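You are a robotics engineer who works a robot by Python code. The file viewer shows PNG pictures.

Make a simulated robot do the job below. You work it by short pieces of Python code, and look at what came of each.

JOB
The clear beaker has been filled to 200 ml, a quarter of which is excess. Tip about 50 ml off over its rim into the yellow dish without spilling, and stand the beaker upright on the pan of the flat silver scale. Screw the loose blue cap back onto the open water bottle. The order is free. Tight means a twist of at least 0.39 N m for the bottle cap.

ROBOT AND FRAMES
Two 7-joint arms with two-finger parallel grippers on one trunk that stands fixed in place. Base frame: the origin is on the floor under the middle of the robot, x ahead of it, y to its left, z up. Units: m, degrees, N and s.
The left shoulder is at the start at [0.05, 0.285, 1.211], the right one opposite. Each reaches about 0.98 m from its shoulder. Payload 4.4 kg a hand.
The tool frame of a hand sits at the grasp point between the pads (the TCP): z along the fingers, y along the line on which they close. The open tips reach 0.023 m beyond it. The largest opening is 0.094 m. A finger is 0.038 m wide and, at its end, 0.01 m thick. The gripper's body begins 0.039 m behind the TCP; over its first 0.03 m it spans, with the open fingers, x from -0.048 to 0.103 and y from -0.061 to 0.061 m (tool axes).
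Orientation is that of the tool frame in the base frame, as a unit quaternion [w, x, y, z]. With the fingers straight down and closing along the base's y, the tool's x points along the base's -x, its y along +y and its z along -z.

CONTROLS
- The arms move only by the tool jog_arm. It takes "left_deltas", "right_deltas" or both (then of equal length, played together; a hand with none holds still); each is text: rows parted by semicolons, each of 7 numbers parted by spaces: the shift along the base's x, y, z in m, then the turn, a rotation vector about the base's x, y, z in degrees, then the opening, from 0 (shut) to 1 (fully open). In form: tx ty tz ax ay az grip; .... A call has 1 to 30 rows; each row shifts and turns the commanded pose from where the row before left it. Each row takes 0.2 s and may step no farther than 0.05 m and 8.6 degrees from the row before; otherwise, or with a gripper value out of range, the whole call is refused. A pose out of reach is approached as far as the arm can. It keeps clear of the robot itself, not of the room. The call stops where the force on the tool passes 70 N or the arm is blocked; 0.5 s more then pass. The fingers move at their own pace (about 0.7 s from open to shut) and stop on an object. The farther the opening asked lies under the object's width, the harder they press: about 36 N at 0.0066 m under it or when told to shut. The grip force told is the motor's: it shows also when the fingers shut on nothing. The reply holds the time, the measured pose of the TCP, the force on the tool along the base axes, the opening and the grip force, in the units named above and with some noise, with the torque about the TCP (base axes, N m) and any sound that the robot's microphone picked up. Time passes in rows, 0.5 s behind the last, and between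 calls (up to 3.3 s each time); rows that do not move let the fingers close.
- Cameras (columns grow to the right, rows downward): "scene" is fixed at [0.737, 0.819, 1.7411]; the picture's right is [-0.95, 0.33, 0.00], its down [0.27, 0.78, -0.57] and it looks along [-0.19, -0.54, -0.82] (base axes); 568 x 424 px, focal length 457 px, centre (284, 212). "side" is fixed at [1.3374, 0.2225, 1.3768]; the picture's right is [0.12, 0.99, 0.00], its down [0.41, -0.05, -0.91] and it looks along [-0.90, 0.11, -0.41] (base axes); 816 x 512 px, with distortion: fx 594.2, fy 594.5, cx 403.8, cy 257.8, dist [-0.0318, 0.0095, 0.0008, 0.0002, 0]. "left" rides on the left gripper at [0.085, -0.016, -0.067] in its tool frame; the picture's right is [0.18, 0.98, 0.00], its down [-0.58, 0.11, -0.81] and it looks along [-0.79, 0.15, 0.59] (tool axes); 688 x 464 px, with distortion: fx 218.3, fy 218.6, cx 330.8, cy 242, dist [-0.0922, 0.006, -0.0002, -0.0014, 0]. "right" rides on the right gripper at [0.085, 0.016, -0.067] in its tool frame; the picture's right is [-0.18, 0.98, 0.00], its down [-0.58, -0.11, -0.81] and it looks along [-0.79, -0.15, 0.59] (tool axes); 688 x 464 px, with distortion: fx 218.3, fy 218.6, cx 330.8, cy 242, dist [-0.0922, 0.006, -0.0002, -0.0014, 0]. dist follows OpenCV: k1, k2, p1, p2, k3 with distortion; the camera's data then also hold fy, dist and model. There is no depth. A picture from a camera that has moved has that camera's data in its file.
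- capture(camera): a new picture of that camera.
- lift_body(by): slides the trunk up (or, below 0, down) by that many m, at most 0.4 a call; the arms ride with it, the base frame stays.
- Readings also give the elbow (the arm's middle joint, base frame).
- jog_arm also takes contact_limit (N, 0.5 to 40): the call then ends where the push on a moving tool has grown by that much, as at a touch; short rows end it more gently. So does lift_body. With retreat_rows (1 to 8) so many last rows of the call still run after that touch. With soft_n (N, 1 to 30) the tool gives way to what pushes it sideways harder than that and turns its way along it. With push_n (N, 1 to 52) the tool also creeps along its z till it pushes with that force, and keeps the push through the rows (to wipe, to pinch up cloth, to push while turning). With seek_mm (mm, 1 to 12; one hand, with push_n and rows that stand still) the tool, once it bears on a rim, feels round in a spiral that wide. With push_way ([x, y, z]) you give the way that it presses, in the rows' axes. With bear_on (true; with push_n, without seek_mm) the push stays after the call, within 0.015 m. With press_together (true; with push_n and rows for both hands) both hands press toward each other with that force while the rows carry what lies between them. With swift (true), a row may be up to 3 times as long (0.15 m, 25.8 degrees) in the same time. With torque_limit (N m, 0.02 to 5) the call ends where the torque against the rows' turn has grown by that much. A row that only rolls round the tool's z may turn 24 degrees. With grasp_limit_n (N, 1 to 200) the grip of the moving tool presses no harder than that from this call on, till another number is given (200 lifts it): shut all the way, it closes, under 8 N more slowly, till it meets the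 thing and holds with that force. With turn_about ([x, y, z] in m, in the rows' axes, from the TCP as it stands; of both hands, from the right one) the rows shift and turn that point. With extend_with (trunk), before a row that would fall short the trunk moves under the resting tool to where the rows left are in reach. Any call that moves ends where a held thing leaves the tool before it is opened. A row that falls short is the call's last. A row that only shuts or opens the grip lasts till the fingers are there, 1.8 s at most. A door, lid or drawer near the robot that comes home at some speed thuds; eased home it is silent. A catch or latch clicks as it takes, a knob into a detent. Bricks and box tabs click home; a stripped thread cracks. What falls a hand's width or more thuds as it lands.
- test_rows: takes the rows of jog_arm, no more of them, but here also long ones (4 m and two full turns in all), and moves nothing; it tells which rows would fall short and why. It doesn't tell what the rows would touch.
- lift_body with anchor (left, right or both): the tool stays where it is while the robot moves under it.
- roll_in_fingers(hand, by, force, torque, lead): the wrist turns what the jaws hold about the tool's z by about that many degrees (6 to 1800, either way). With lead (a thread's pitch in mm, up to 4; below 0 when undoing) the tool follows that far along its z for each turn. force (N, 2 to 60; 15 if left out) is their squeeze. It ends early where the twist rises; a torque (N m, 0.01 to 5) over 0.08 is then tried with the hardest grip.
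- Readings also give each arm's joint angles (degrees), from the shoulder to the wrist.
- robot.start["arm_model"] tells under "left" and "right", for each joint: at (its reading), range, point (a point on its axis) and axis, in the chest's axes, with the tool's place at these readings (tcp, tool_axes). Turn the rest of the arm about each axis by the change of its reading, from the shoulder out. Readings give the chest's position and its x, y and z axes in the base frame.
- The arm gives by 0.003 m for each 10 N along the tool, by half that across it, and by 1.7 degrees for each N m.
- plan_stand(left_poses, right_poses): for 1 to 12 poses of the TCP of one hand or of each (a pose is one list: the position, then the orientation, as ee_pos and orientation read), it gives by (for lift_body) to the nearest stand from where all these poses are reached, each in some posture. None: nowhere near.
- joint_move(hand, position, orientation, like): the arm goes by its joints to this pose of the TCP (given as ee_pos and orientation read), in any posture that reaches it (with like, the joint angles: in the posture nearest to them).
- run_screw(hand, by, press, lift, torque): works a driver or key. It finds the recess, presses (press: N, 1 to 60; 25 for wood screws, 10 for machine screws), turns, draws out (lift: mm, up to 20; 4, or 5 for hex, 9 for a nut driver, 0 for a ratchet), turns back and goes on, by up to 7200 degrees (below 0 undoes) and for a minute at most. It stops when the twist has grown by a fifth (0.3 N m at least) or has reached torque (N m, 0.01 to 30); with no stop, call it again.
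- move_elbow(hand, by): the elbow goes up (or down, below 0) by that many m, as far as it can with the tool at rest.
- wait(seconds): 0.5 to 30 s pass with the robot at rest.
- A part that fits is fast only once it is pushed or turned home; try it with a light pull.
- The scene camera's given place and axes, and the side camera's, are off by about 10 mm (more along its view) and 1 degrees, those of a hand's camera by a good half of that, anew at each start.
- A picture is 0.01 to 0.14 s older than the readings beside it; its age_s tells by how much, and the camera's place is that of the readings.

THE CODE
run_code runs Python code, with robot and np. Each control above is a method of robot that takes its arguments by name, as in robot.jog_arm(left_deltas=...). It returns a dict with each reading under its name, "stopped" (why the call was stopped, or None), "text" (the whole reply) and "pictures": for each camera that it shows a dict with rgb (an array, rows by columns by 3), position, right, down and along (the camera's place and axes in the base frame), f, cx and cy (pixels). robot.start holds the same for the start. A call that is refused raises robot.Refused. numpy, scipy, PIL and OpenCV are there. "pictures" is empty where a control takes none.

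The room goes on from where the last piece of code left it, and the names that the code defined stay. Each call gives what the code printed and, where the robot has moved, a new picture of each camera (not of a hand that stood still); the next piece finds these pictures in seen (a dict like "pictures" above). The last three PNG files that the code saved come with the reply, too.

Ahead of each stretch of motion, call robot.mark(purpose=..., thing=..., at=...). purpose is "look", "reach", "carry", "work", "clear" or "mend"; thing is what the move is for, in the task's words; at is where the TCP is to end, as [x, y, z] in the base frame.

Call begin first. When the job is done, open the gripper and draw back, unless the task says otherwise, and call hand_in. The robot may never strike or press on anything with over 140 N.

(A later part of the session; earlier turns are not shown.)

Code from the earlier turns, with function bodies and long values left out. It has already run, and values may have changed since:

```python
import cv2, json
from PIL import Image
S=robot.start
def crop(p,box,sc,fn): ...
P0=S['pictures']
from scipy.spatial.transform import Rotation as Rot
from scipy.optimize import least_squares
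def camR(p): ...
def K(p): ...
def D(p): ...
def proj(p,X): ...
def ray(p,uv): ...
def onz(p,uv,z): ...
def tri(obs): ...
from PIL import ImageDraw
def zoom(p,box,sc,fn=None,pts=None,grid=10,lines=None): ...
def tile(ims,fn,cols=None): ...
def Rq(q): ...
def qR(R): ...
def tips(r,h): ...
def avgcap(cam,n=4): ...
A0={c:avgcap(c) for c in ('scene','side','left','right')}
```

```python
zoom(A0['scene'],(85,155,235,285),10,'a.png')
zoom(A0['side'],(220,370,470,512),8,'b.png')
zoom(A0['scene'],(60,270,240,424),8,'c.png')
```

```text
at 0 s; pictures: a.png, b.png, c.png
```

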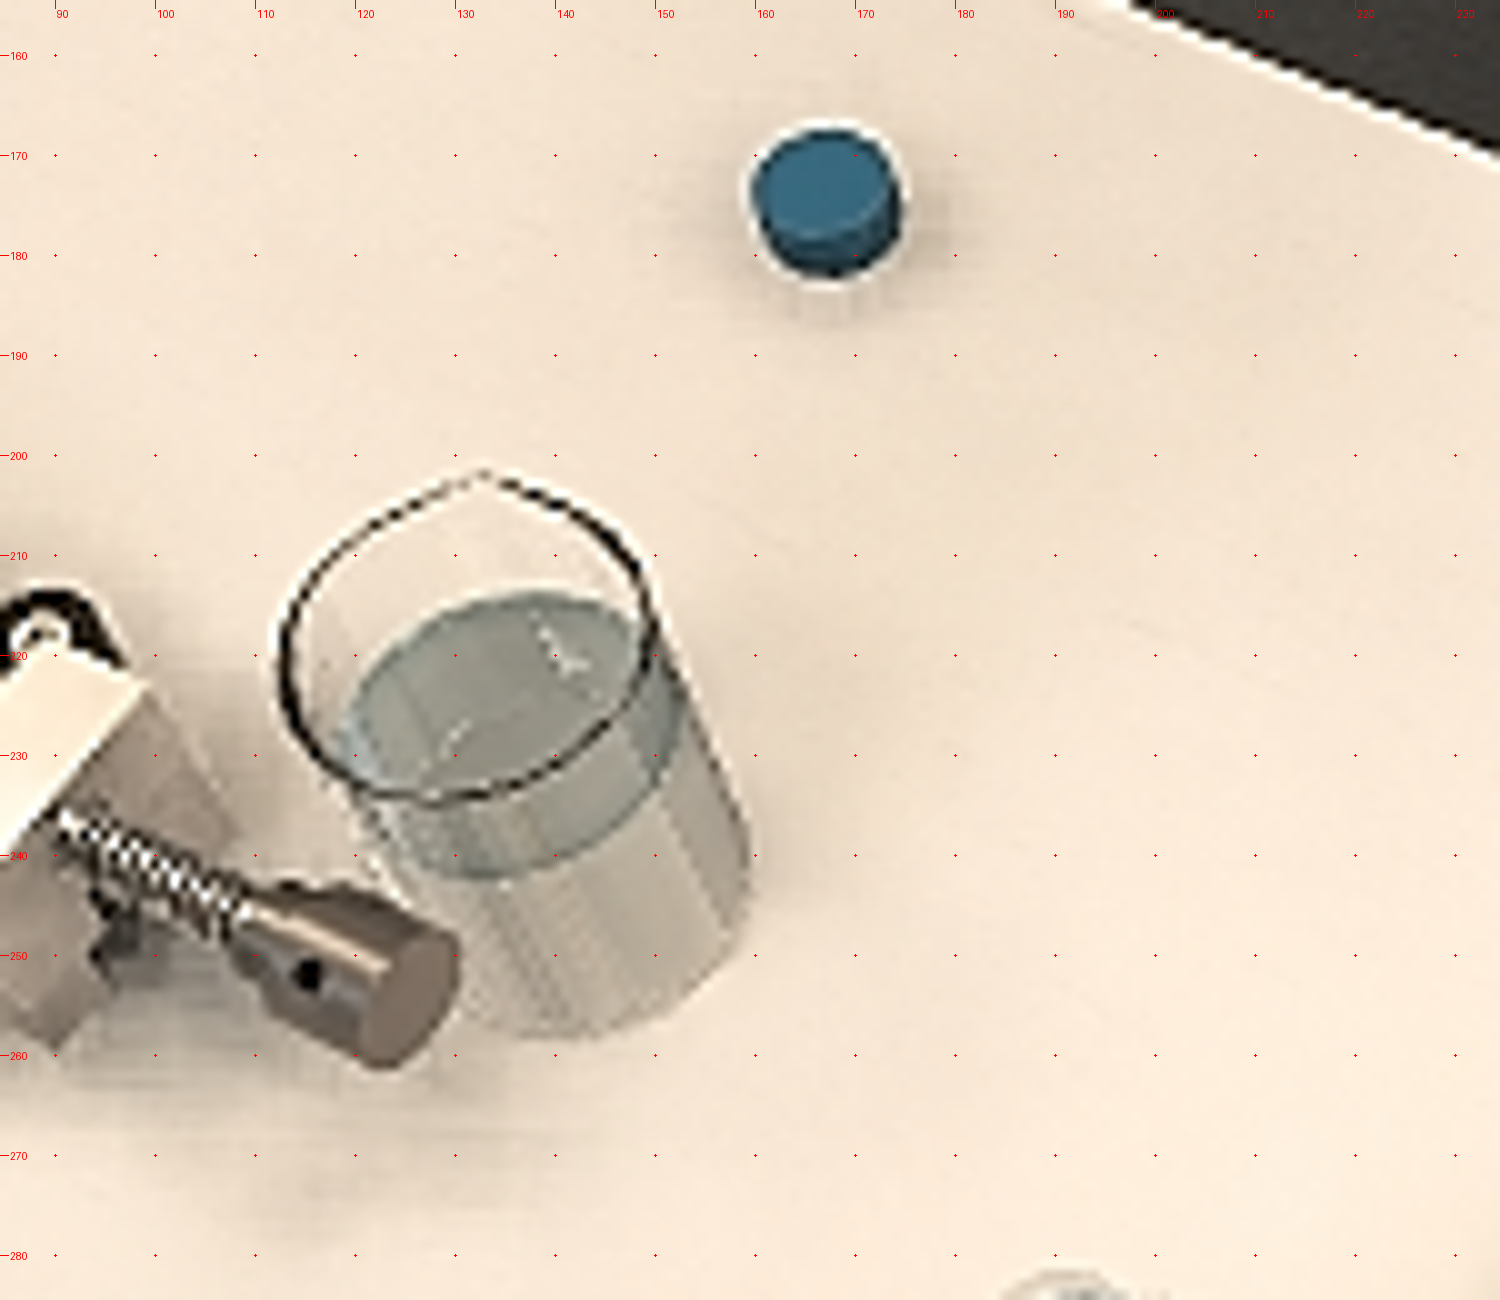

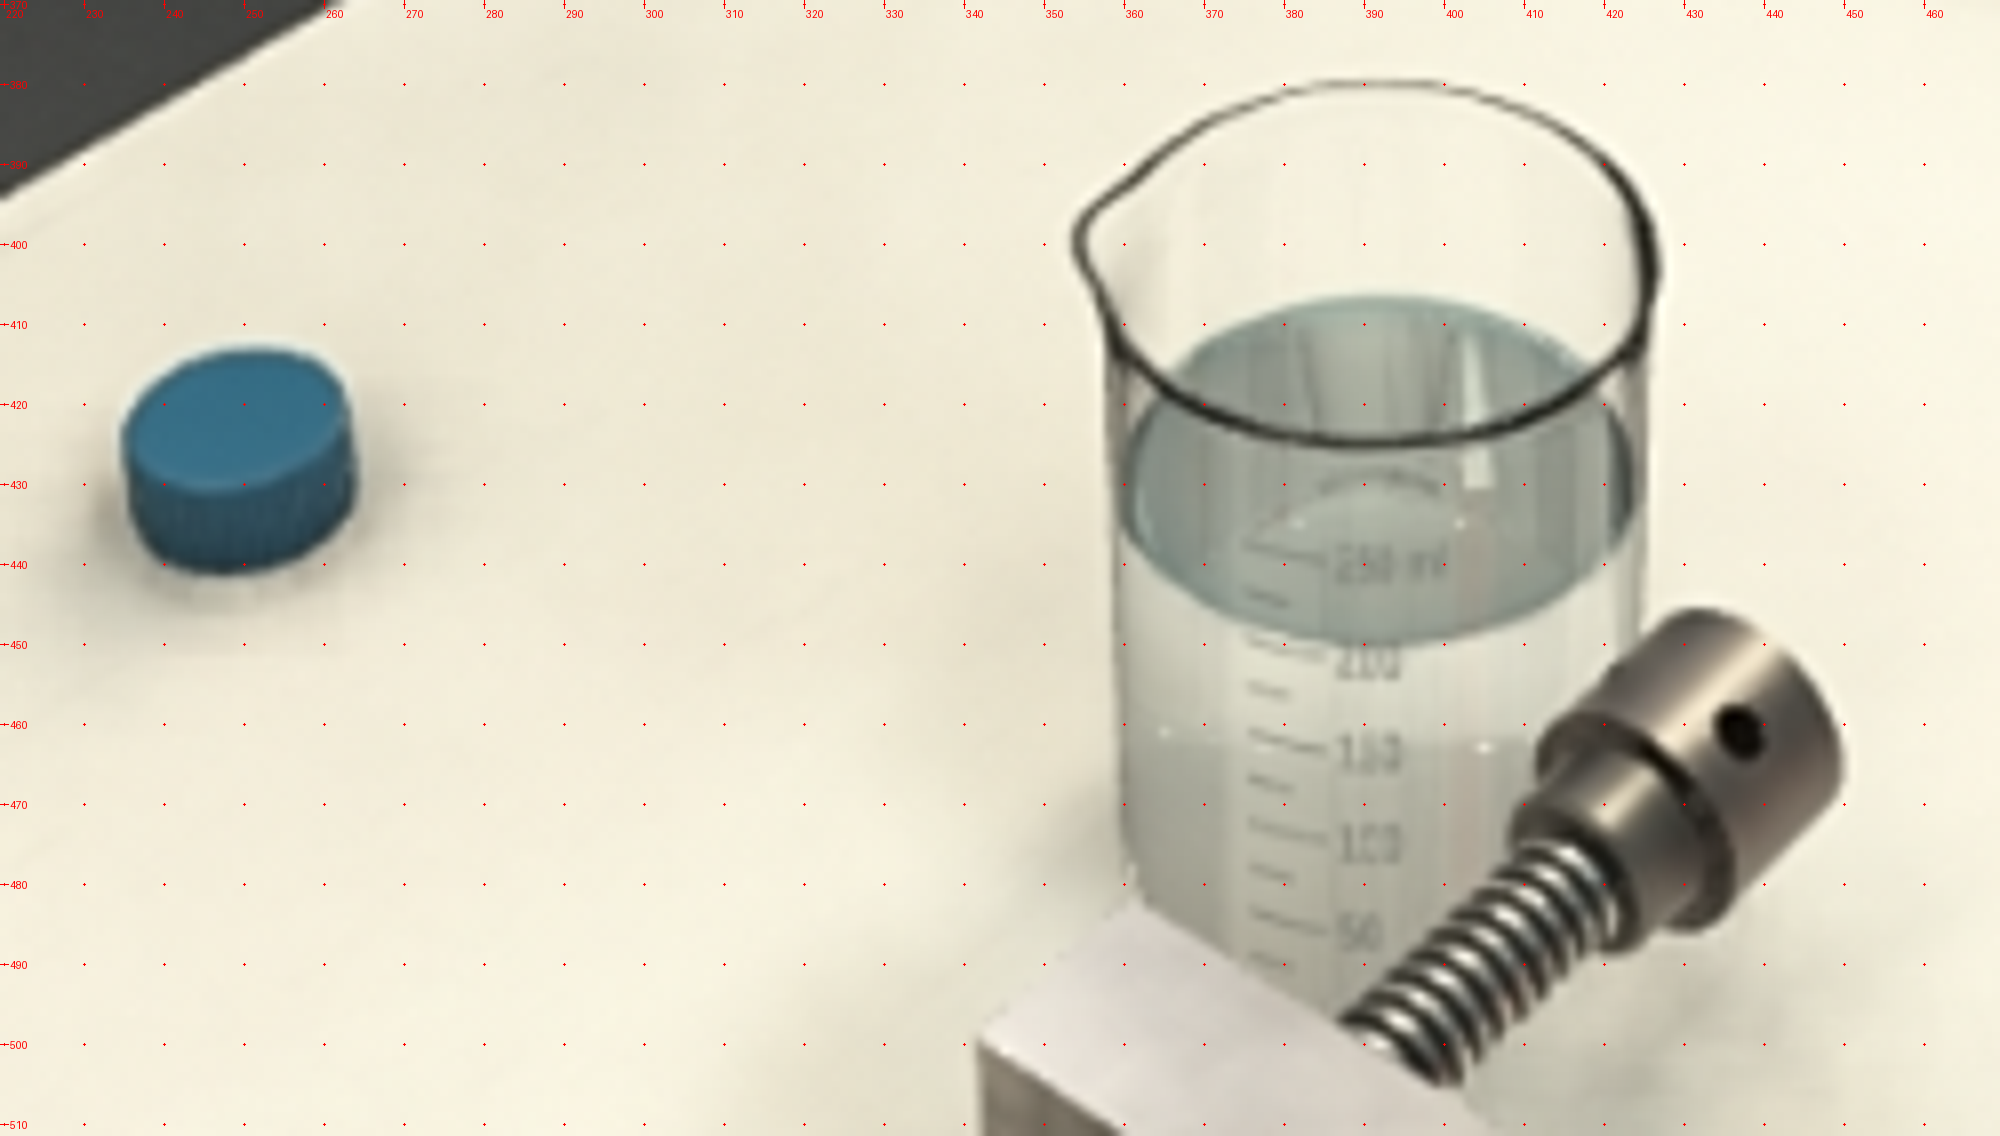

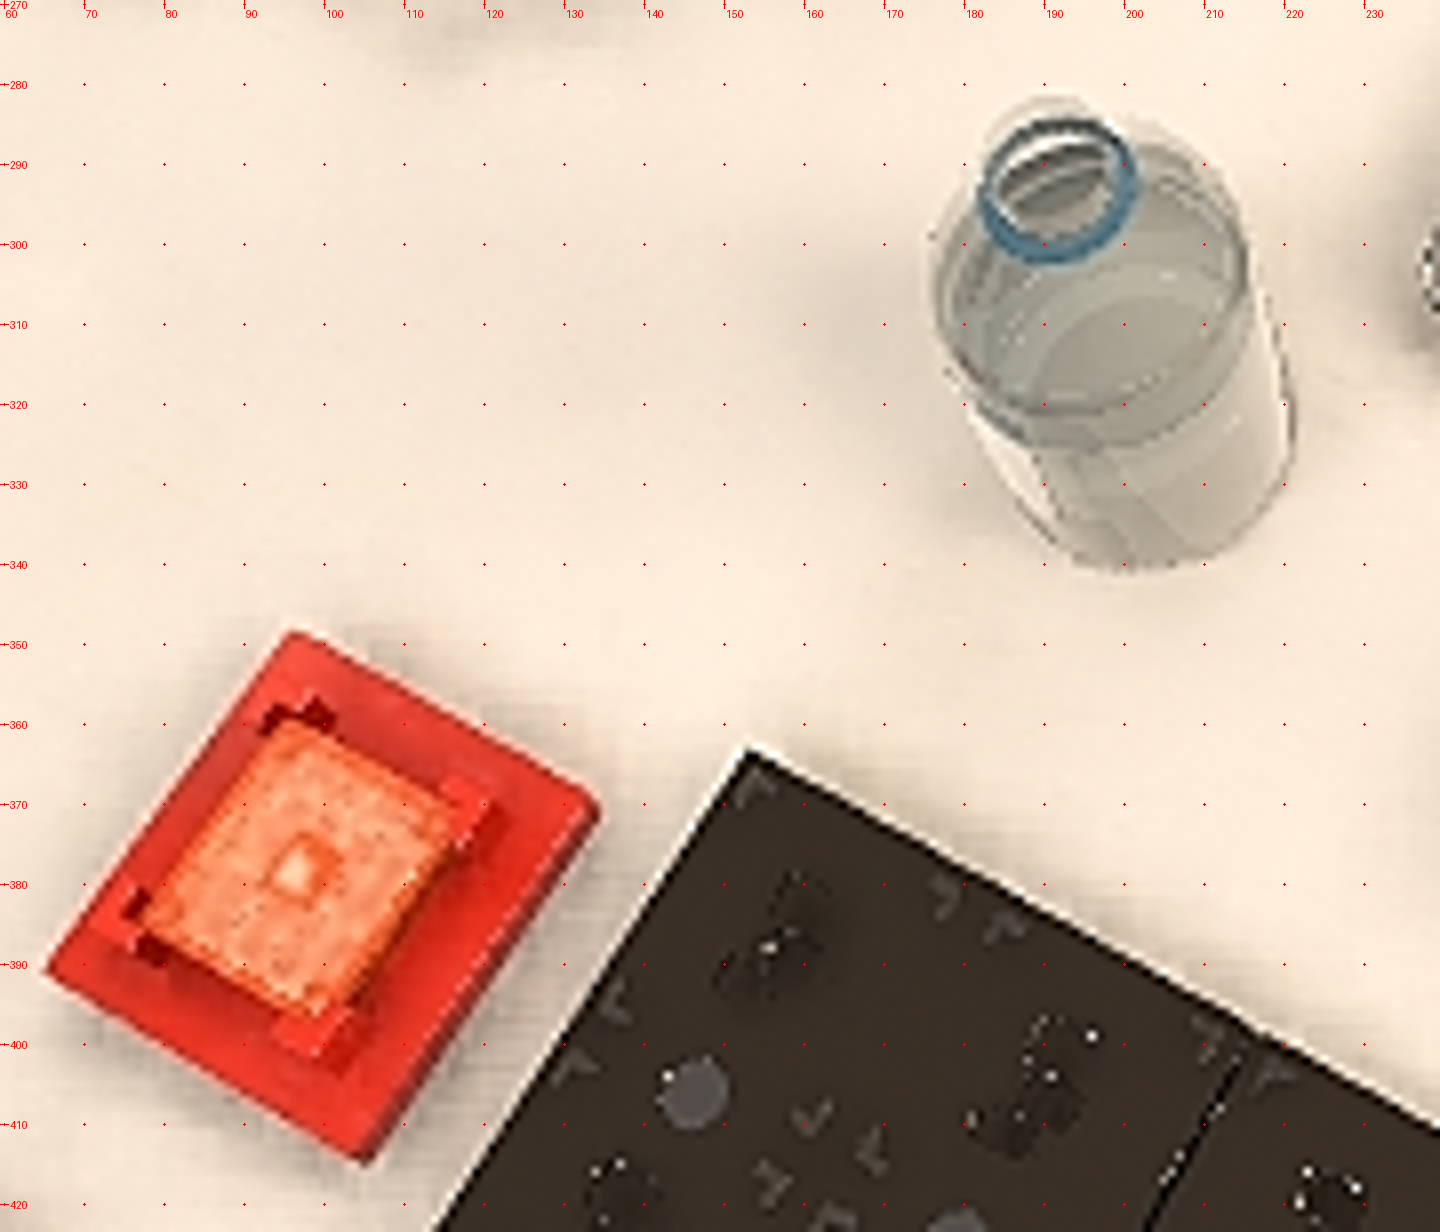

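```python
CAMS=['scene','side','left','right']
def corr(p,e):
    # e: 3 shift (camera axes), 3 rotvec (camera axes)
    q=dict(p);R=camR(p); u,s,vt=np.linalg.svd(R); R=u@vt
    q['position']=np.array(p['position'])+R.T@e[:3]
    R2=Rot.from_rotvec(e[3:6]).as_matrix()@R
    q['right'],q['down'],q['along']=R2; return q
for c in CAMS: A0[c]['name']=c
def TP(r,h,v): return np.array(r[h+'_ee_pos'])+Rq(r[h+'_orientation']).apply(v)
# readings averaged
rs=[robot.capture(camera='side') for i in range(6)]
print(rs[0].keys())
R0={}
for k in ['left_ee_pos','right_ee_pos','left_orientation','right_orientation','left_opening','right_opening']:
    R0[k]=np.mean([r[k] for r in rs if k in r]+[S[k]],0)
print(R0, [r.get('left_ee_pos') for r in rs])
o=.047
known=[] # (pic,X,uv,sigma)
def addk(p,r,h,v,uv,s=0.7): known.append((p,TP(r,h,v),np.array(uv,float),s))
p=A0['side']
for v,uv in [((-.019,-o-.01),(182.5,111.3)),((-.019,-o),(190.3,111.2)),((.019,-o),(196.2,106)),((-.019,o),(264.3,109.3)),((-.019,o+.01),(271.8,109)),((.019,o+.01),(274.2,104))]: addk(p,R0,'right',[*v,.023],uv)
for v,uv in [((-.019,-o-.01),(501.3,74.8)),((-.019,-o),(507.2,75)),((.019,-o-.01),(495,72)),((-.019,o),(565,74.6)),((-.019,o+.01),(571,74.4)),((.019,o),(557,71.6))]: addk(p,R0,'left',[*v,.023],uv)
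p=A0['scene']
for v,uv in [((-.019,o),(276.7,40.5)),((-.019,o+.01),(278.6,43.5)),((.019,o+.01),(298.5,39.5)),((-.019,-o),(261.2,10.7))]: addk(p,R0,'right',[*v,.023],uv)
for v,uv in [((-.019,o),(485.8,222.8)),((-.019,o+.01),(490.3,228.8)),((.019,o+.01),(516,221))]: addk(p,R0,'left',[*v,.023],uv)
for v,uv in [((.019,-o),(239.7,190.7)),((-.019,-o),(268,233.7)),((.019,o),(431.3,160.5)),((-.019,o),(421.7,213))]: addk(A0['right'],R0,'right',[*v,.023],uv,1.5)
for v,uv in [((.019,-o),(247,158.5)),((-.019,-o),(253.2,209.5)),((.019,o),(423.7,186.3)),((-.019,o),(396.3,227.5))]: addk(A0['left'],R0,'left',[*v,.023],uv,1.5)
feat={}
def addf(n,pics,s=0.6,**kw):
    for c,uv in kw.items(): feat.setdefault(n,[]).append((pics[c],np.array(uv,float),s))
addf('button',A0,scene=(293.2,232.5),side=(425.6,312.6),right=(502.4,77.4),left=(220,143.4))
addf('zero',A0,scene=(321.2,246),side=(451,297.5),right=(537.5,46.7),left=(241,126.2))
addf('d1',A0,scene=(332.5,244.3),side=(451.3,290.5),right=(544.7,30.2))
addf('d2',A0,scene=(328.5,253.3),side=(462.5,294.8),right=(550.7,41.5),left=(251.7,124))
addf('d3',A0,scene=(302.3,243),side=(440.3,309),right=(518.7,70.5))
addf('d4',A0,scene=(306.3,234),side=(428.8,304.5),right=(512,59.3))
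addf('dA',A0,1.2,scene=(272,336),side=(576.5,338.5),right=(574.5,132),left=(308.3,195))
addf('dB',A0,1.2,scene=(320.5,357),side=(600,313),right=(617,103),left=(337,176))
addf('dC',A0,1.2,scene=(303,402),side=(653.5,328.7),right=(623.7,126),left=(355.2,198))
addf('dD',A0,1.2,scene=(252.5,377.7),side=(633.7,359),right=(586,153.3),left=(327.3,212.7))
addf('ring',A0,scene=(191.8,293.2),side=(568.6,309.3),right=(551.8,218),left=(273.3,255.6))
addf('cap',A0,scene=(166.6,172.8),side=(248.8,421.8),right=(364.8,195.2),left=(151.2,204))
addf('corner',A0,0.8,scene=(421.5,247),side=(460,254))
addf('spout',A0,0.8,scene=(133,202),side=(354.3,399))
addf('knobhole',A0,0.8,scene=(115.5,252),side=(436.8,460.8))
addf('board',A0,1,scene=(153,363),side=(629.5,458),left=(294.5,239.5))
addf('rimc',A0,0.8,scene=(131.3,219.2),side=(391.7,402))
def solve(E0=None,verbose=True):
    names=list(feat)
    X0=np.concatenate([tri([(p,uv) for p,uv,s in feat[n]])[0] for n in names])
    def res(x):
        E=dict(zip(CAMS,x[:24].reshape(4,6)));X=x[24:].reshape(-1,3);out=[];cache={}
        def C(p):
            if id(p) not in cache: cache[id(p)]=corr(p,E[p['name']])
            return cache[id(p)]
        for p,Xk,uv,s in known: out+=list((proj(C(p),Xk)[0]-uv)/s)
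        for n,Xn in zip(names,X):
            for p,uv,s in feat[n]: out+=list((proj(C(p),Xn)[0]-uv)/s)
        for c in CAMS:
            k=1 if c in('scene','side') else .6
            out+=list(E[c][:3]/(np.array([.007,.007,.012])*k))+list(E[c][3:]/(np.radians(.8)*k))
        return np.array(out)
    r=least_squares(res,np.r_[np.zeros(24),X0],loss='soft_l1',f_scale=1.5)
    E=dict(zip(CAMS,r.x[:24].reshape(4,6)));X=dict(zip(names,r.x[24:].reshape(-1,3)))
    cov=np.linalg.inv(r.jac.T@r.jac); sd=np.sqrt(np.diag(cov))[24:].reshape(-1,3)
    if verbose:
        for c in CAMS: print(c,E[c][:3]*1000,np.degrees(E[c][3:]))
        print('known',[np.round(proj(corr(p,E[p['name']]),Xk)[0]-uv,1).tolist() for p,Xk,uv,s in known])
        for n,s_ in zip(names,sd): print(n,X[n],s_*1000,[np.round(proj(corr(p,E[p['name']]),X[n])[0]-uv,1).tolist() for p,uv,s in feat[n]])
    return E,X
E,X=solve()
C0={c:corr(A0[c],E[c]) for c in CAMS}
```

```text
dict_keys(['stopped', 'text', 'taken', 'pictures'])
{'left_ee_pos': array([0.3757, 0.5496, 1.2685]), 'right_ee_pos': array([0.5037, 0.0878, 1.2441]), 'left_orientation': array([0.   , 0.002, 1.   , 0.   ]), 'right_orientation': array([0.001, 0.   , 1.   , 0.   ]), 'left_opening': np.float64(0.0941), 'right_opening': np.float64(0.094)} [None, None, None, None, None, None]
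scene [-4.7981 -4.7171 13.9442] [ 1.4098 -0.0871  0.6531]
side [-3.9331  3.9008  5.8087] [ 0.1515 -0.2955  0.3518]
left [-1.1714  3.6483 -3.1633] [ 0.5367 -0.3066 -0.1654]
right [-1.3826 -0.1157  4.4832] [-0.1878  0.2727 -0.1774]
known [[0.4, -0.1], [0.5, -0.2], [0.2, -0.2], [-0.6, 0.2], [-0.4, 0.4], [-0.6, 0.3], [0.3, 0.0], [0.6, -0.2], [0.3, -0.3], [0.0, -0.0], [0.0, 0.1], [-0.4, -0.2], [-0.0, -0.1], [-0.2, 0.3], [0.1, 0.2], [0.1, 0.0], [0.1, -0.4], [-0.1, 0.1], [0.3, -0.0], [-0.1, -1.2], [1.3, 1.0], [-0.3, -1.4], [-1.0, 2.8], [0.3, -1.0], [0.3, 1.3], [-0.7, -0.4], [-1.4, 0.8]]
button [0.5595 0.3525 0.9199] [1.5437 0.865  1.0914] [[-0.1, 0.0], [-0.1, -0.0], [0.1, -0.0], [0.1, -0.0]]
zero [0.5158 0.4002 0.9193] [1.5487 0.8954 1.0622] [[-0.1, 0.0], [-0.3, 0.1], [0.2, 0.2], [0.1, -0.2]]
d1 [0.4922 0.405  0.9195] [1.611  1.0412 1.1449] [[0.3, 0.4], [-0.5, -0.0], [0.1, 0.2]]
d2 [0.5079 0.421  0.9192] [1.5643 0.896  1.0827] [[-0.0, 0.3], [-0.0, -0.2], [-0.0, 0.3], [-0.1, -0.4]]
d3 [0.5499 0.3783 0.9188] [1.6683 1.1235 1.2542] [[-0.7, -1.2], [0.8, 0.2], [-0.0, -0.5]]
d4 [0.5336 0.3622 0.9183] [1.5873 0.9518 1.2138] [[0.1, -0.6], [0.2, 0.4], [0.2, 0.0]]
dA [0.6668 0.5477 0.9256] [2.0337 1.4658 2.1965] [[0.3, -0.3], [-0.3, 1.0], [1.5, 0.4], [-0.3, 0.2]]
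dB [0.6003 0.6107 0.9264] [2.2683 1.559  2.1757] [[-0.9, 0.4], [-0.8, -0.3], [-0.2, -1.7], [1.2, 1.9]]
dC [0.6531 0.6698 0.9262] [2.0247 1.5083 2.1226] [[-0.4, -0.3], [-0.1, -0.0], [-0.1, -0.1], [1.3, -0.0]]
dD [0.7205 0.6065 0.9252] [2.0219 1.4631 2.2155] [[0.3, -0.0], [0.3, -0.2], [-0.7, 0.1], [0.0, -0.1]]
ring [0.7796 0.4775 1.0423] [1.3327 0.979  1.7523] [[-0.2, 0.0], [-0.0, -0.3], [-0.4, -0.4], [0.3, 0.1]]
cap [0.7781 0.1133 0.9162] [1.7683 0.9799 1.605 ] [[0.5, 0.3], [0.1, 0.1], [-0.3, 0.4], [-0.3, 0.3]]
corner [0.3137 0.4592 0.902 ] [2.833  1.4141 2.2935] [[-0.0, 0.0], [-0.0, -0.0]]
spout [0.851  0.2323 0.9952] [1.843  1.2515 2.0889] [[-0.1, 0.6], [-0.2, -0.2]]
knobhole [0.9051 0.3078 0.9568] [1.8813 1.3448 2.3667] [[-0.0, 0.0], [-0.0, -0.0]]
board [0.8799 0.5242 0.912 ] [2.0276 1.51   2.577 ] [[0.0, 0.2], [-0.1, -0.0], [-0.2, 0.1]]
rimc [0.8595 0.2692 0.9945] [1.8127 1.2575 2.1216] [[0.0, -0.2], [0.1, 0.1]]
at 0 s; pictures: none, as the robot has not moved
```

```python
def circ(c,r,n=60,R=None):
    t=np.linspace(0,2*np.pi,n,endpoint=False); v=np.c_[r*np.cos(t),r*np.sin(t),0*t]
    return np.array(c)+(R.apply(v) if R is not None else v)
def fitcirc(obs,c0,r0,fixz=None,fixxy=None):
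    def un(x):
        c=np.array(x[:3]); 
        if fixz is not None: c[2]=fixz
        if fixxy is not None: c[:2]=fixxy
        return c
    def res(x):
        c=un(x);out=[]
        for p,uvs in obs:
            for uv in uvs: out.append((np.linalg.norm(onz(p,uv,c[2])[:2]-c[:2])-x[3])*1000)
        return out+list(1e-3*(x[:3]-np.array(c0)))
    r=least_squares(res,np.r_[c0,r0]); return un(r.x),r.x[3],np.round(r.fun[:-3],1)
sd,sc=C0['side'],C0['scene']
rim=fitcirc([(sd,[(391,379.7),(410,383.5),(420,390),(425.8,402),(423,413),(410,422),(391,424.8),(370,421),(375,382.3)]),(sc,[(113,220),(116,230),(127,234.4),(140,231),(148,223),(149.6,216),(117,210.5)])],X['rimc'],.034);print('rim',rim)
lev=fitcirc([(sd,[(392,406.3),(360.2,431),(423.5,430),(392,450.3),(370,445.3),(415,444.3)]),(sc,[(138,213.7),(133,242.4),(152.8,225),(119,230),(146,237.7)])],[.86,.269,.96],.033);print('level',lev)
print('spout dir',X['spout']-rim[0],np.degrees(np.arctan2(*(X['spout']-rim[0])[[1,0]])))
# marks
for ml,uv in [(250,(385,439.7)),(200,(385,451.5)),(150,(385,463.2)),(100,(385,474.6)),(50,(385,485.8))]:
    d=ray(sd,uv);o_=sd['position'][:2]-rim[0][:2];a=d[:2]@d[:2];b=o_@d[:2];t=(-b-np.sqrt(b*b-a*(o_@o_-.0352**2)))/a
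    print(ml,sd['position']+t*d)
capf=fitcirc([(sd,[(234.8,424),(251,412.8),(262.7,419.5),(246,430.6)]),(sc,[(159.8,173.7),(167.5,167.4),(173.5,172),(165.5,178.2)])],X['cap'],.015);print('cap',capf)
print('cap bottom',fitcirc([(sd,[(247,441.2),(264,430),(258,438)]),(sc,[(167,182.3)])],X['cap']-[0,0,.015],.016,fixxy=capf[0][:2]))
ringf=fitcirc([(sd,[(554.3,307),(582.7,311.5),(566,302.3),(571,316.3)]),(sc,[(182,294.5),(201.8,292),(193,284.3),(191,302.3)])],X['ring'],.016);print('ring',ringf)
print('bottle base',fitcirc([(sd,[(558,425.7),(535,418.5),(576,421),(545,424)]),(sc,[(201,340.7),(214,336.7),(220,329),(193,338.5)])],[.78,.4775,.9],.032))
tile([zoom(sd,(510,280,610,435),8),zoom(sc,(165,270,235,350),14)],'a.png')
# orthophoto
def ortho(p,z,x0=.2,x1=1.2,y0=-.2,y1=1.0,res=.001):
    xs=np.arange(x1,x0,-res);ys=np.arange(y1,y0,-res);Xg,Yg=np.meshgrid(xs,ys,indexing='ij')
    uv=proj(p,np.c_[Xg.ravel(),Yg.ravel(),np.full(Xg.size,z)]).astype(np.float32).reshape(*Xg.shape,2)
    im=Image.fromarray(cv2.remap(np.asarray(p['rgb']).astype(np.uint8),uv[...,0],uv[...,1],cv2.INTER_CUBIC));d=ImageDraw.Draw(im)
    for x in np.arange(x0,x1,.1): d.line([0,(x1-x)/res,im.width,(x1-x)/res],fill=(0,160,0)); d.text((2,(x1-x)/res),'x%.1f'%x,fill=(255,0,0))
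    for y in np.arange(y0,y1,.1): d.line([(y1-y)/res,0,(y1-y)/res,im.height],fill=(0,160,0)); d.text(((y1-y)/res,2),'y%.1f'%y,fill=(255,0,0))
    return im
ortho(sc,.901).save('b.png')
```

```text
rim (array([0.8593, 0.2684, 0.9953]), np.float64(0.03517556955176862), array([ 0.6, -0. , -0.4, -0.5,  0.7,  0.7, -0.5,  0.1,  0.3, -1. ,  0. ,  0.3,  0.1, -0.1, -0.6,  0.4]))
level (array([0.8592, 0.2692, 0.9623]), np.float64(0.032935262384728596), array([ 0.5, -0.7, -0.5, -0.1,  0.5,  0.8,  0.3,  0.1, -0. , -0.4, -0.3]))
spout dir [-0.0083 -0.0361 -0.0002] -102.9919028668308
250 [0.8933 0.2591 0.9774]
200 [0.8932 0.259  0.9627]
150 [0.8932 0.2589 0.9479]
100 [0.8932 0.2588 0.9331]
50 [0.8932 0.2588 0.9182]
cap (array([0.7789, 0.1133, 0.9174]), np.float64(0.01542385813162062), array([ 0.1, -0.2,  0.2, -0.1, -0.1,  0.2, -0.1,  0. ]))
cap bottom (array([0.7789, 0.1133, 0.9027]), np.float64(0.01575076396355839), array([ 0.2,  0. , -0.2, -0. ]))
ring (array([0.7792, 0.4775, 1.0419]), np.float64(0.015765022625056763), array([-0.2, -0.1,  0.2,  0.2,  0.1,  0.2, -0.1, -0.2]))
bottle base (array([0.779 , 0.476 , 0.9053]), np.float64(0.03488670063000891), array([-0.2, -0.4, -1.2,  1. ,  0.5,  0.5, -0.5,  0.4]))
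at 0 s; pictures: a.png, b.png
```

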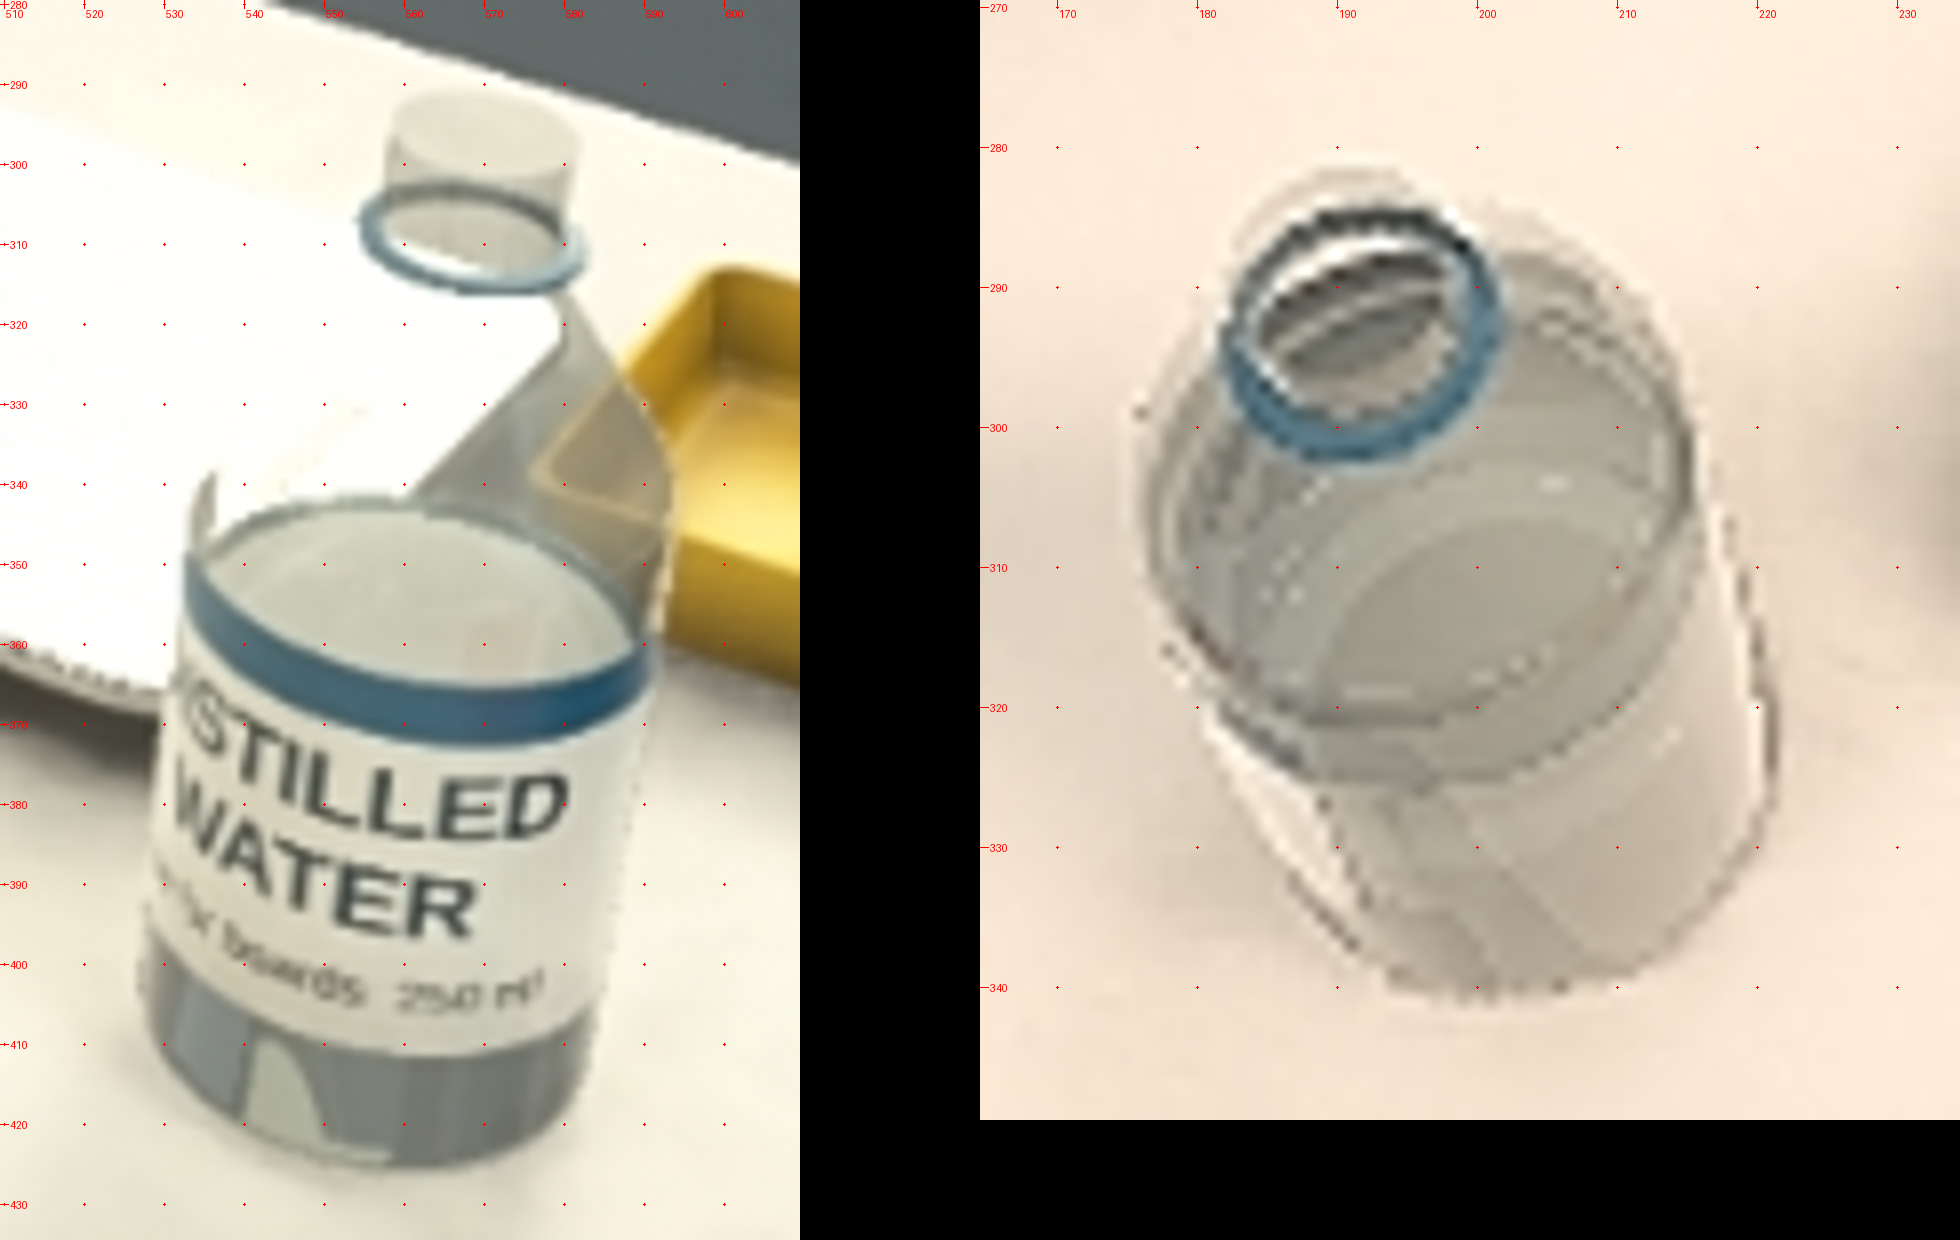

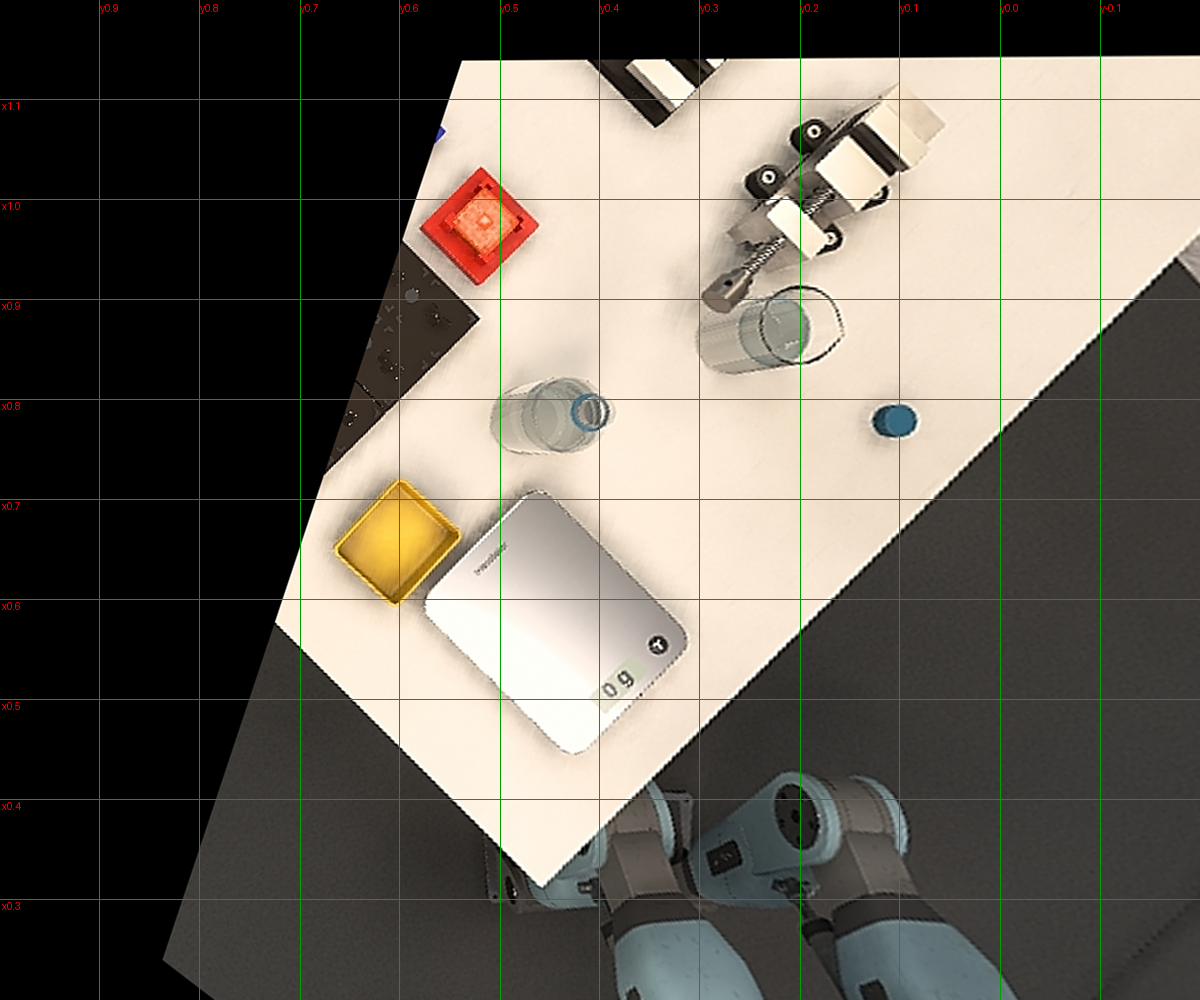

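```python
BOT=np.array([.7792,.4775]);BEA=np.array([.8593,.2688]);CAP=np.array([.7787,.1133]);ZT=.902
print('neck top',fitcirc([(sd,[(558.5,295),(568,290.5),(582,297.5),(572,301.7)]),(sc,[(191,281.6),(183,287)])],[*BOT,1.056],.013,fixxy=BOT))
print('label top',fitcirc([(sd,[(532.5,349),(550,362),(570,365.3),(585,362),(590.5,358)])],[*BOT,.98],.034,fixxy=BOT))
ke=tri([(sc,(125.8,254.3)),(sd,(438,459))]);print('knob end',ke)
print('screw',tri([(sc,(108,245.5)),(sd,(416,481))]),tri([(sc,(91,237)),(sd,(393,501))]))
SC=[onz(sc,uv,.919) for uv in[(284.5,219),(360,250),(316.5,346.5),(234.5,307.5)]];print('scale',np.array(SC),np.mean(SC,0))
prof=[(.904,.034),(.98,.0345),(.998,.0345),(1.056,.013)]
pts=np.vstack([circ([*BOT,z],r) for z,r in prof])
ax=np.array([-1,1,0])/2**.5;Rk=Rot.align_vectors([ax],[[0,0,1]])[0]
kp=np.vstack([circ(ke[0],.0125,R=Rk),circ(ke[0]-.02*ax,.0125,R=Rk)])
tile([zoom(sd,(510,280,610,435),5,pts=proj(sd,pts)),zoom(sd,(380,430,470,512),8,pts=proj(sd,kp)),zoom(sc,(90,220,150,280),12,pts=proj(sc,kp))],'a.png')
zoom(sc,(420,30,568,240),6,'b.png',pts=proj(sc,[C0['left']['position']]))
print(proj(sc,[C0['left']['position']]))
def side_R(head,pitch):
    h,p=np.radians([head,pitch]); z=np.array([np.cos(h)*np.cos(p),np.sin(h)*np.cos(p),-np.sin(p)]); x=np.array([np.cos(h)*np.sin(p),np.sin(h)*np.sin(p),np.cos(p)])
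    return Rot.from_matrix(np.c_[x,np.cross(z,x),z])
RD=Rq([0,0,1,0])
def top_R(yaw,lean=0): return Rot.from_euler('z',yaw,degrees=True)*Rot.from_euler('y',-lean,degrees=True)*RD
def row(p0,R0_,p1,R1,g): return ' '.join('%.5f'%v for v in [*(np.array(p1)-p0),*np.degrees((R1*R0_.inv()).as_rotvec()),g])
cur={h:(np.array(S[h+'_ee_pos']),Rq(S[h+'_orientation'])) for h in('left','right')}
for lean in(0,6,8,10,12):
    R=top_R(18,lean);p=np.r_[CAP,.912]-R.apply([0,0,.018])
    print(lean,robot.test_rows(right_deltas=row(*cur['right'],p,R,.6))['text'])
```

```text
neck top (array([0.7792, 0.4775, 1.0586]), np.float64(0.012820017059236908), array([-0. ,  0.4, -0.1,  0.3, -0.1, -0.5]))
label top (array([0.7792, 0.4775, 0.9897]), np.float64(0.03407375349446117), array([ 1.6,  0.7, -0.2, -1.1, -0.9]))
knob end (array([0.8897, 0.3117, 0.9445]), [array([-0.1,  0.2]), array([-0.4, -0.3])])
screw (array([0.9194, 0.2847, 0.9488]), [array([-0.2,  0.6]), array([-1. , -0.8])]) (array([0.9471, 0.2599, 0.9559]), [array([-0.2,  0.6]), array([-1.2, -0.9])])
scale [[0.5657 0.315  0.919 ]
 [0.4442 0.4334 0.919 ]
 [0.5973 0.5891 0.919 ]
 [0.7171 0.4722 0.919 ]] [0.5811 0.4524 0.919 ]
[[560.9474 113.8914]]
0 right hand would fall short: row 1 (row 1: joint 2 at its end (1 is at the shoulder); short by 0.025 m and 1.0 degrees; no clear posture reaches the last pose from here; with extend_with the robot looks for a place from which the rows are in reach)
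6 every row is in reach
8 every row is in reach
10 every row is in reach
12 every row is in reach
at 0 s; pictures: scene, side, b.png
```

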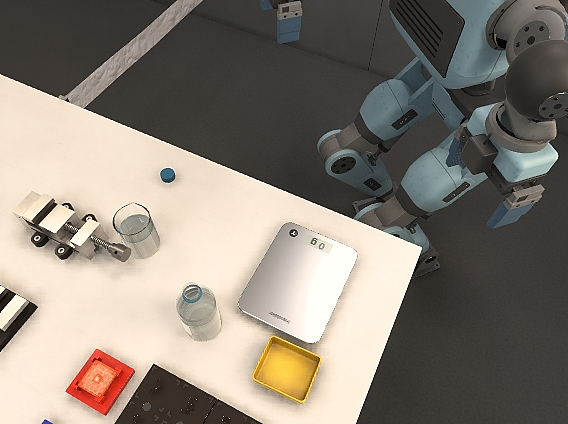

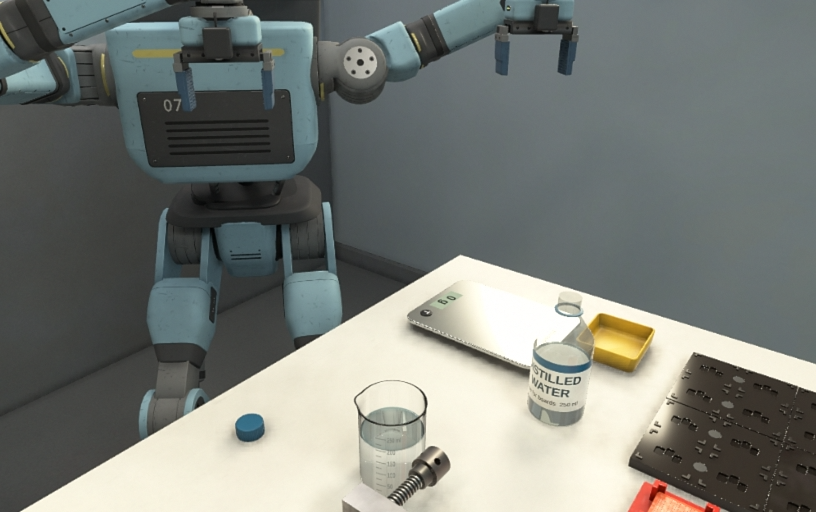

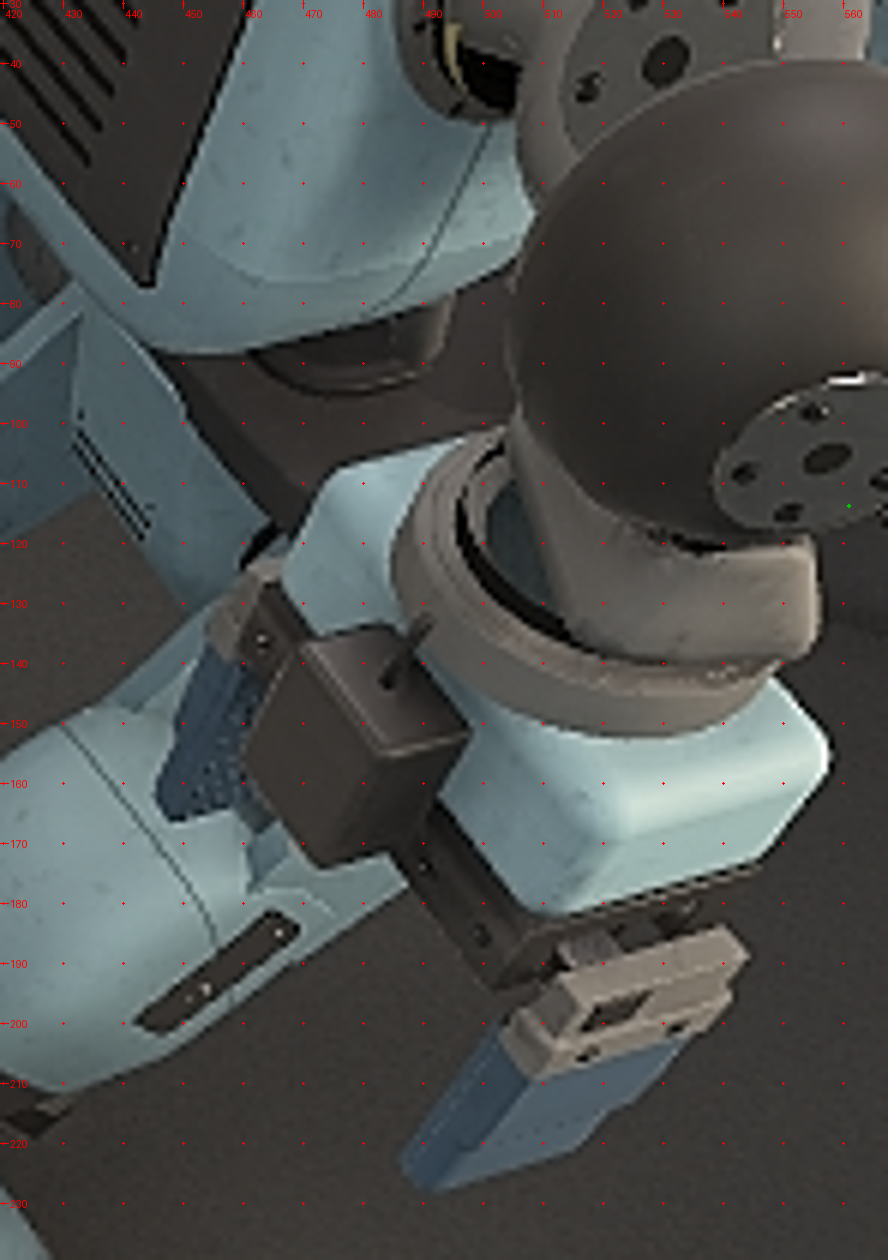

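```python
from scipy.interpolate import BSpline
def hv(head): return np.array([np.cos(np.radians(head)),np.sin(np.radians(head)),0])
UP=np.array([0,0,1.])
def rows_of(poses):
    return '; '.join(row(a[0],a[1],b[0],b[1],b[2]) for a,b in zip(poses[:-1],poses[1:]))
def slerp(Ra,Rb,t): return Rot.from_rotvec((Rb*Ra.inv()).as_rotvec()*t)*Ra
def bez(P,t):
    P=[np.array(p,float) for p in P]
    while len(P)>1: P=[a*(1-t)+b*t for a,b in zip(P[:-1],P[1:])]
    return P[0]
def ease(t,a=.25):
    t=np.clip(t,0,1); v=1/(1-a)
    return v*t*t/(2*a) if t<a else (1-v*(1-t)**2/(2*a) if t>1-a else v*(t-a/2))
def path(P,Ra,Rb,g0,g1,n,r0=0,r1=1):
    return [(bez(P,ease(i/n)),slerp(Ra,Rb,ease((i/n-r0)/(r1-r0))),g0+(g1-g0)*min(1,i/n*1.5)) for i in range(n+1)]
def chk(ps): return (max(np.linalg.norm(a[0]-b[0]) for a,b in zip(ps[:-1],ps[1:])),max(np.degrees((b[1]*a[1].inv()).magnitude()) for a,b in zip(ps[:-1],ps[1:])))
M=np.array([.662,.203])
RLg=side_R(32,8); pLg=np.r_[BOT,.968]-.010*hv(32); pLpre=pLg-.065*hv(32)+.012*UP
RLm=side_R(-3,8); pLm=np.r_[M,.968]-.010*hv(-3)
RRg=top_R(18,9); pRg=np.r_[CAP,.9075]-RRg.apply([0,0,.023]); pRpre=pRg+.04*UP-.006*hv(18)
pRm=np.r_[M,1.065]-RRg.apply([0,0,.023])
Ls=[(*cur['left'],1),(pLpre,RLg,1),(pLg,RLg,.7),(pLg+.04*UP,RLg,.7),(pLm,RLm,.7)]+[(pLm,RLm,.7)]*6
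Rs=[(*cur['right'],1),(pRpre,RRg,.6),(pRg,RRg,.33),(pRg+.1*UP,RRg,.33),(pRm+.03*UP,RRg,.33),(pRm,RRg,.33)]+[(np.r_[M,1.07],top_R(y),.42) for y in(30,-50,-130,-210,-280)]
print(robot.test_rows(left_deltas=rows_of(Ls),right_deltas=rows_of(Rs))['text'])
Lp=path([cur['left'][0],cur['left'][0]+[.12,-.07,-.08],pLpre-.09*hv(32)+.05*UP,pLpre],cur['left'][1],RLg,1,1,27,0,.95)
Rp=path([cur['right'][0],cur['right'][0]+[.12,0,-.04],pRpre+[-.03,-.01,.14],pRpre],cur['right'][1],RRg,1,.58,27)
print(chk(Lp),chk(Rp),robot.test_rows(left_deltas=rows_of(Lp),right_deltas=rows_of(Rp))['text'])
for p,R,g in Lp[::3]: print(p,R.apply([0,0,1]),R.apply([1,0,0]))
# beaker part
RB=side_R(-3,20);pB=np.r_[BEA,.953]-.012*hv(-3)
DISH=np.mean([X[k] for k in('dA','dB','dC','dD')],0);print(DISH)
def pourpose(lip,az,th,pB=pB,RB=RB):
    lip0=np.r_[BEA,.995]+.037*hv(-103)
    Q=Rot.from_rotvec(np.cross(UP,hv(az))*np.radians(th))*Rot.from_euler('z',az+103,degrees=True)
    return lip+Q.apply(pB-lip0),Q*RB
lip=DISH-.015*hv(-50)
Ls=[(*cur['left'],1),(pLpre,RLg,1),(pB-.07*hv(-3)+.02*UP,RB,1),(pB,RB,.7),(pB+.08*UP,RB,.7),(*pourpose(lip+.11*UP,-50,0),.7),(*pourpose(lip+.06*UP,-50,40),.7),(*pourpose(lip+.05*UP,-50,60),.7),(*pourpose(lip+.11*UP,-50,0),.7),(np.array([.585,.46,.97]),side_R(35,20),.7)]
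print(robot.test_rows(left_deltas=rows_of(Ls))['text'])
```

```text
left hand would fall short: row 1, 2, 3, 4, 5, 6, 7, 8, 9, 10 (row 1: joint 1, 2 at its end (1 is at the shoulder); short by 0.022 m and 7.0 degrees; another posture of the arm reaches the last pose; with extend_with the robot looks for a place from which the rows are in reach)
(np.float64(0.026741846124687493), np.float64(8.09962976640167)) (np.float64(0.020157807994079624), np.float64(0.9904895260090453)) left hand would fall short: row 22, 23, 24, 26 (row 22: joint 1, 2 at its end (1 is at the shoulder); short by 0.006 m and 2.0 degrees; another posture of the arm reaches the last pose; with extend_with the robot looks for a place from which the rows are in reach)
[0.3757 0.5496 1.2685] [ 0.  0. -1.] [-1.     0.004  0.   ]
[0.3876 0.5426 1.2604] [-0.0158  0.0646 -0.9978] [-0.9968  0.0768  0.0208]
[0.4241 0.5213 1.2332] [-0.0338  0.26   -0.965 ] [-0.9535  0.2811  0.1091]
[0.4792 0.4901 1.1877] [ 0.0176  0.5146 -0.8573] [-0.8126  0.5069  0.2876]
[0.5348 0.4616 1.138 ] [ 0.1506  0.7033 -0.6947] [-0.6011  0.6231  0.5005]
[0.5885 0.4394 1.0885] [ 0.3418  0.7916 -0.5065] [-0.3568  0.6079  0.7093]
[0.6384 0.4264 1.0428] [ 0.5572  0.7638 -0.3259] [-0.1229  0.4641  0.8772]
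[0.6822 0.4257 1.005 ] [ 0.7438  0.6396 -0.1943] [0.0471 0.2399 0.9697]
[0.7078 0.4335 0.9853] [ 0.8287  0.5406 -0.1449] [0.1107 0.0955 0.9893]
[0.7156 0.4378 0.98  ] [ 0.8398  0.5248 -0.1392] [0.118  0.0738 0.9903]
[0.6602 0.6087 0.9258]
left hand would fall short: row 1, 2, 3, 4, 5 (row 1: joint 1, 2 at its end (1 is at the shoulder); short by 0.022 m and 7.0 degrees; another posture of the arm reaches the last pose; with extend_with the robot looks for a place from which the rows are in reach)
at 0 s; pictures: scene, side
```

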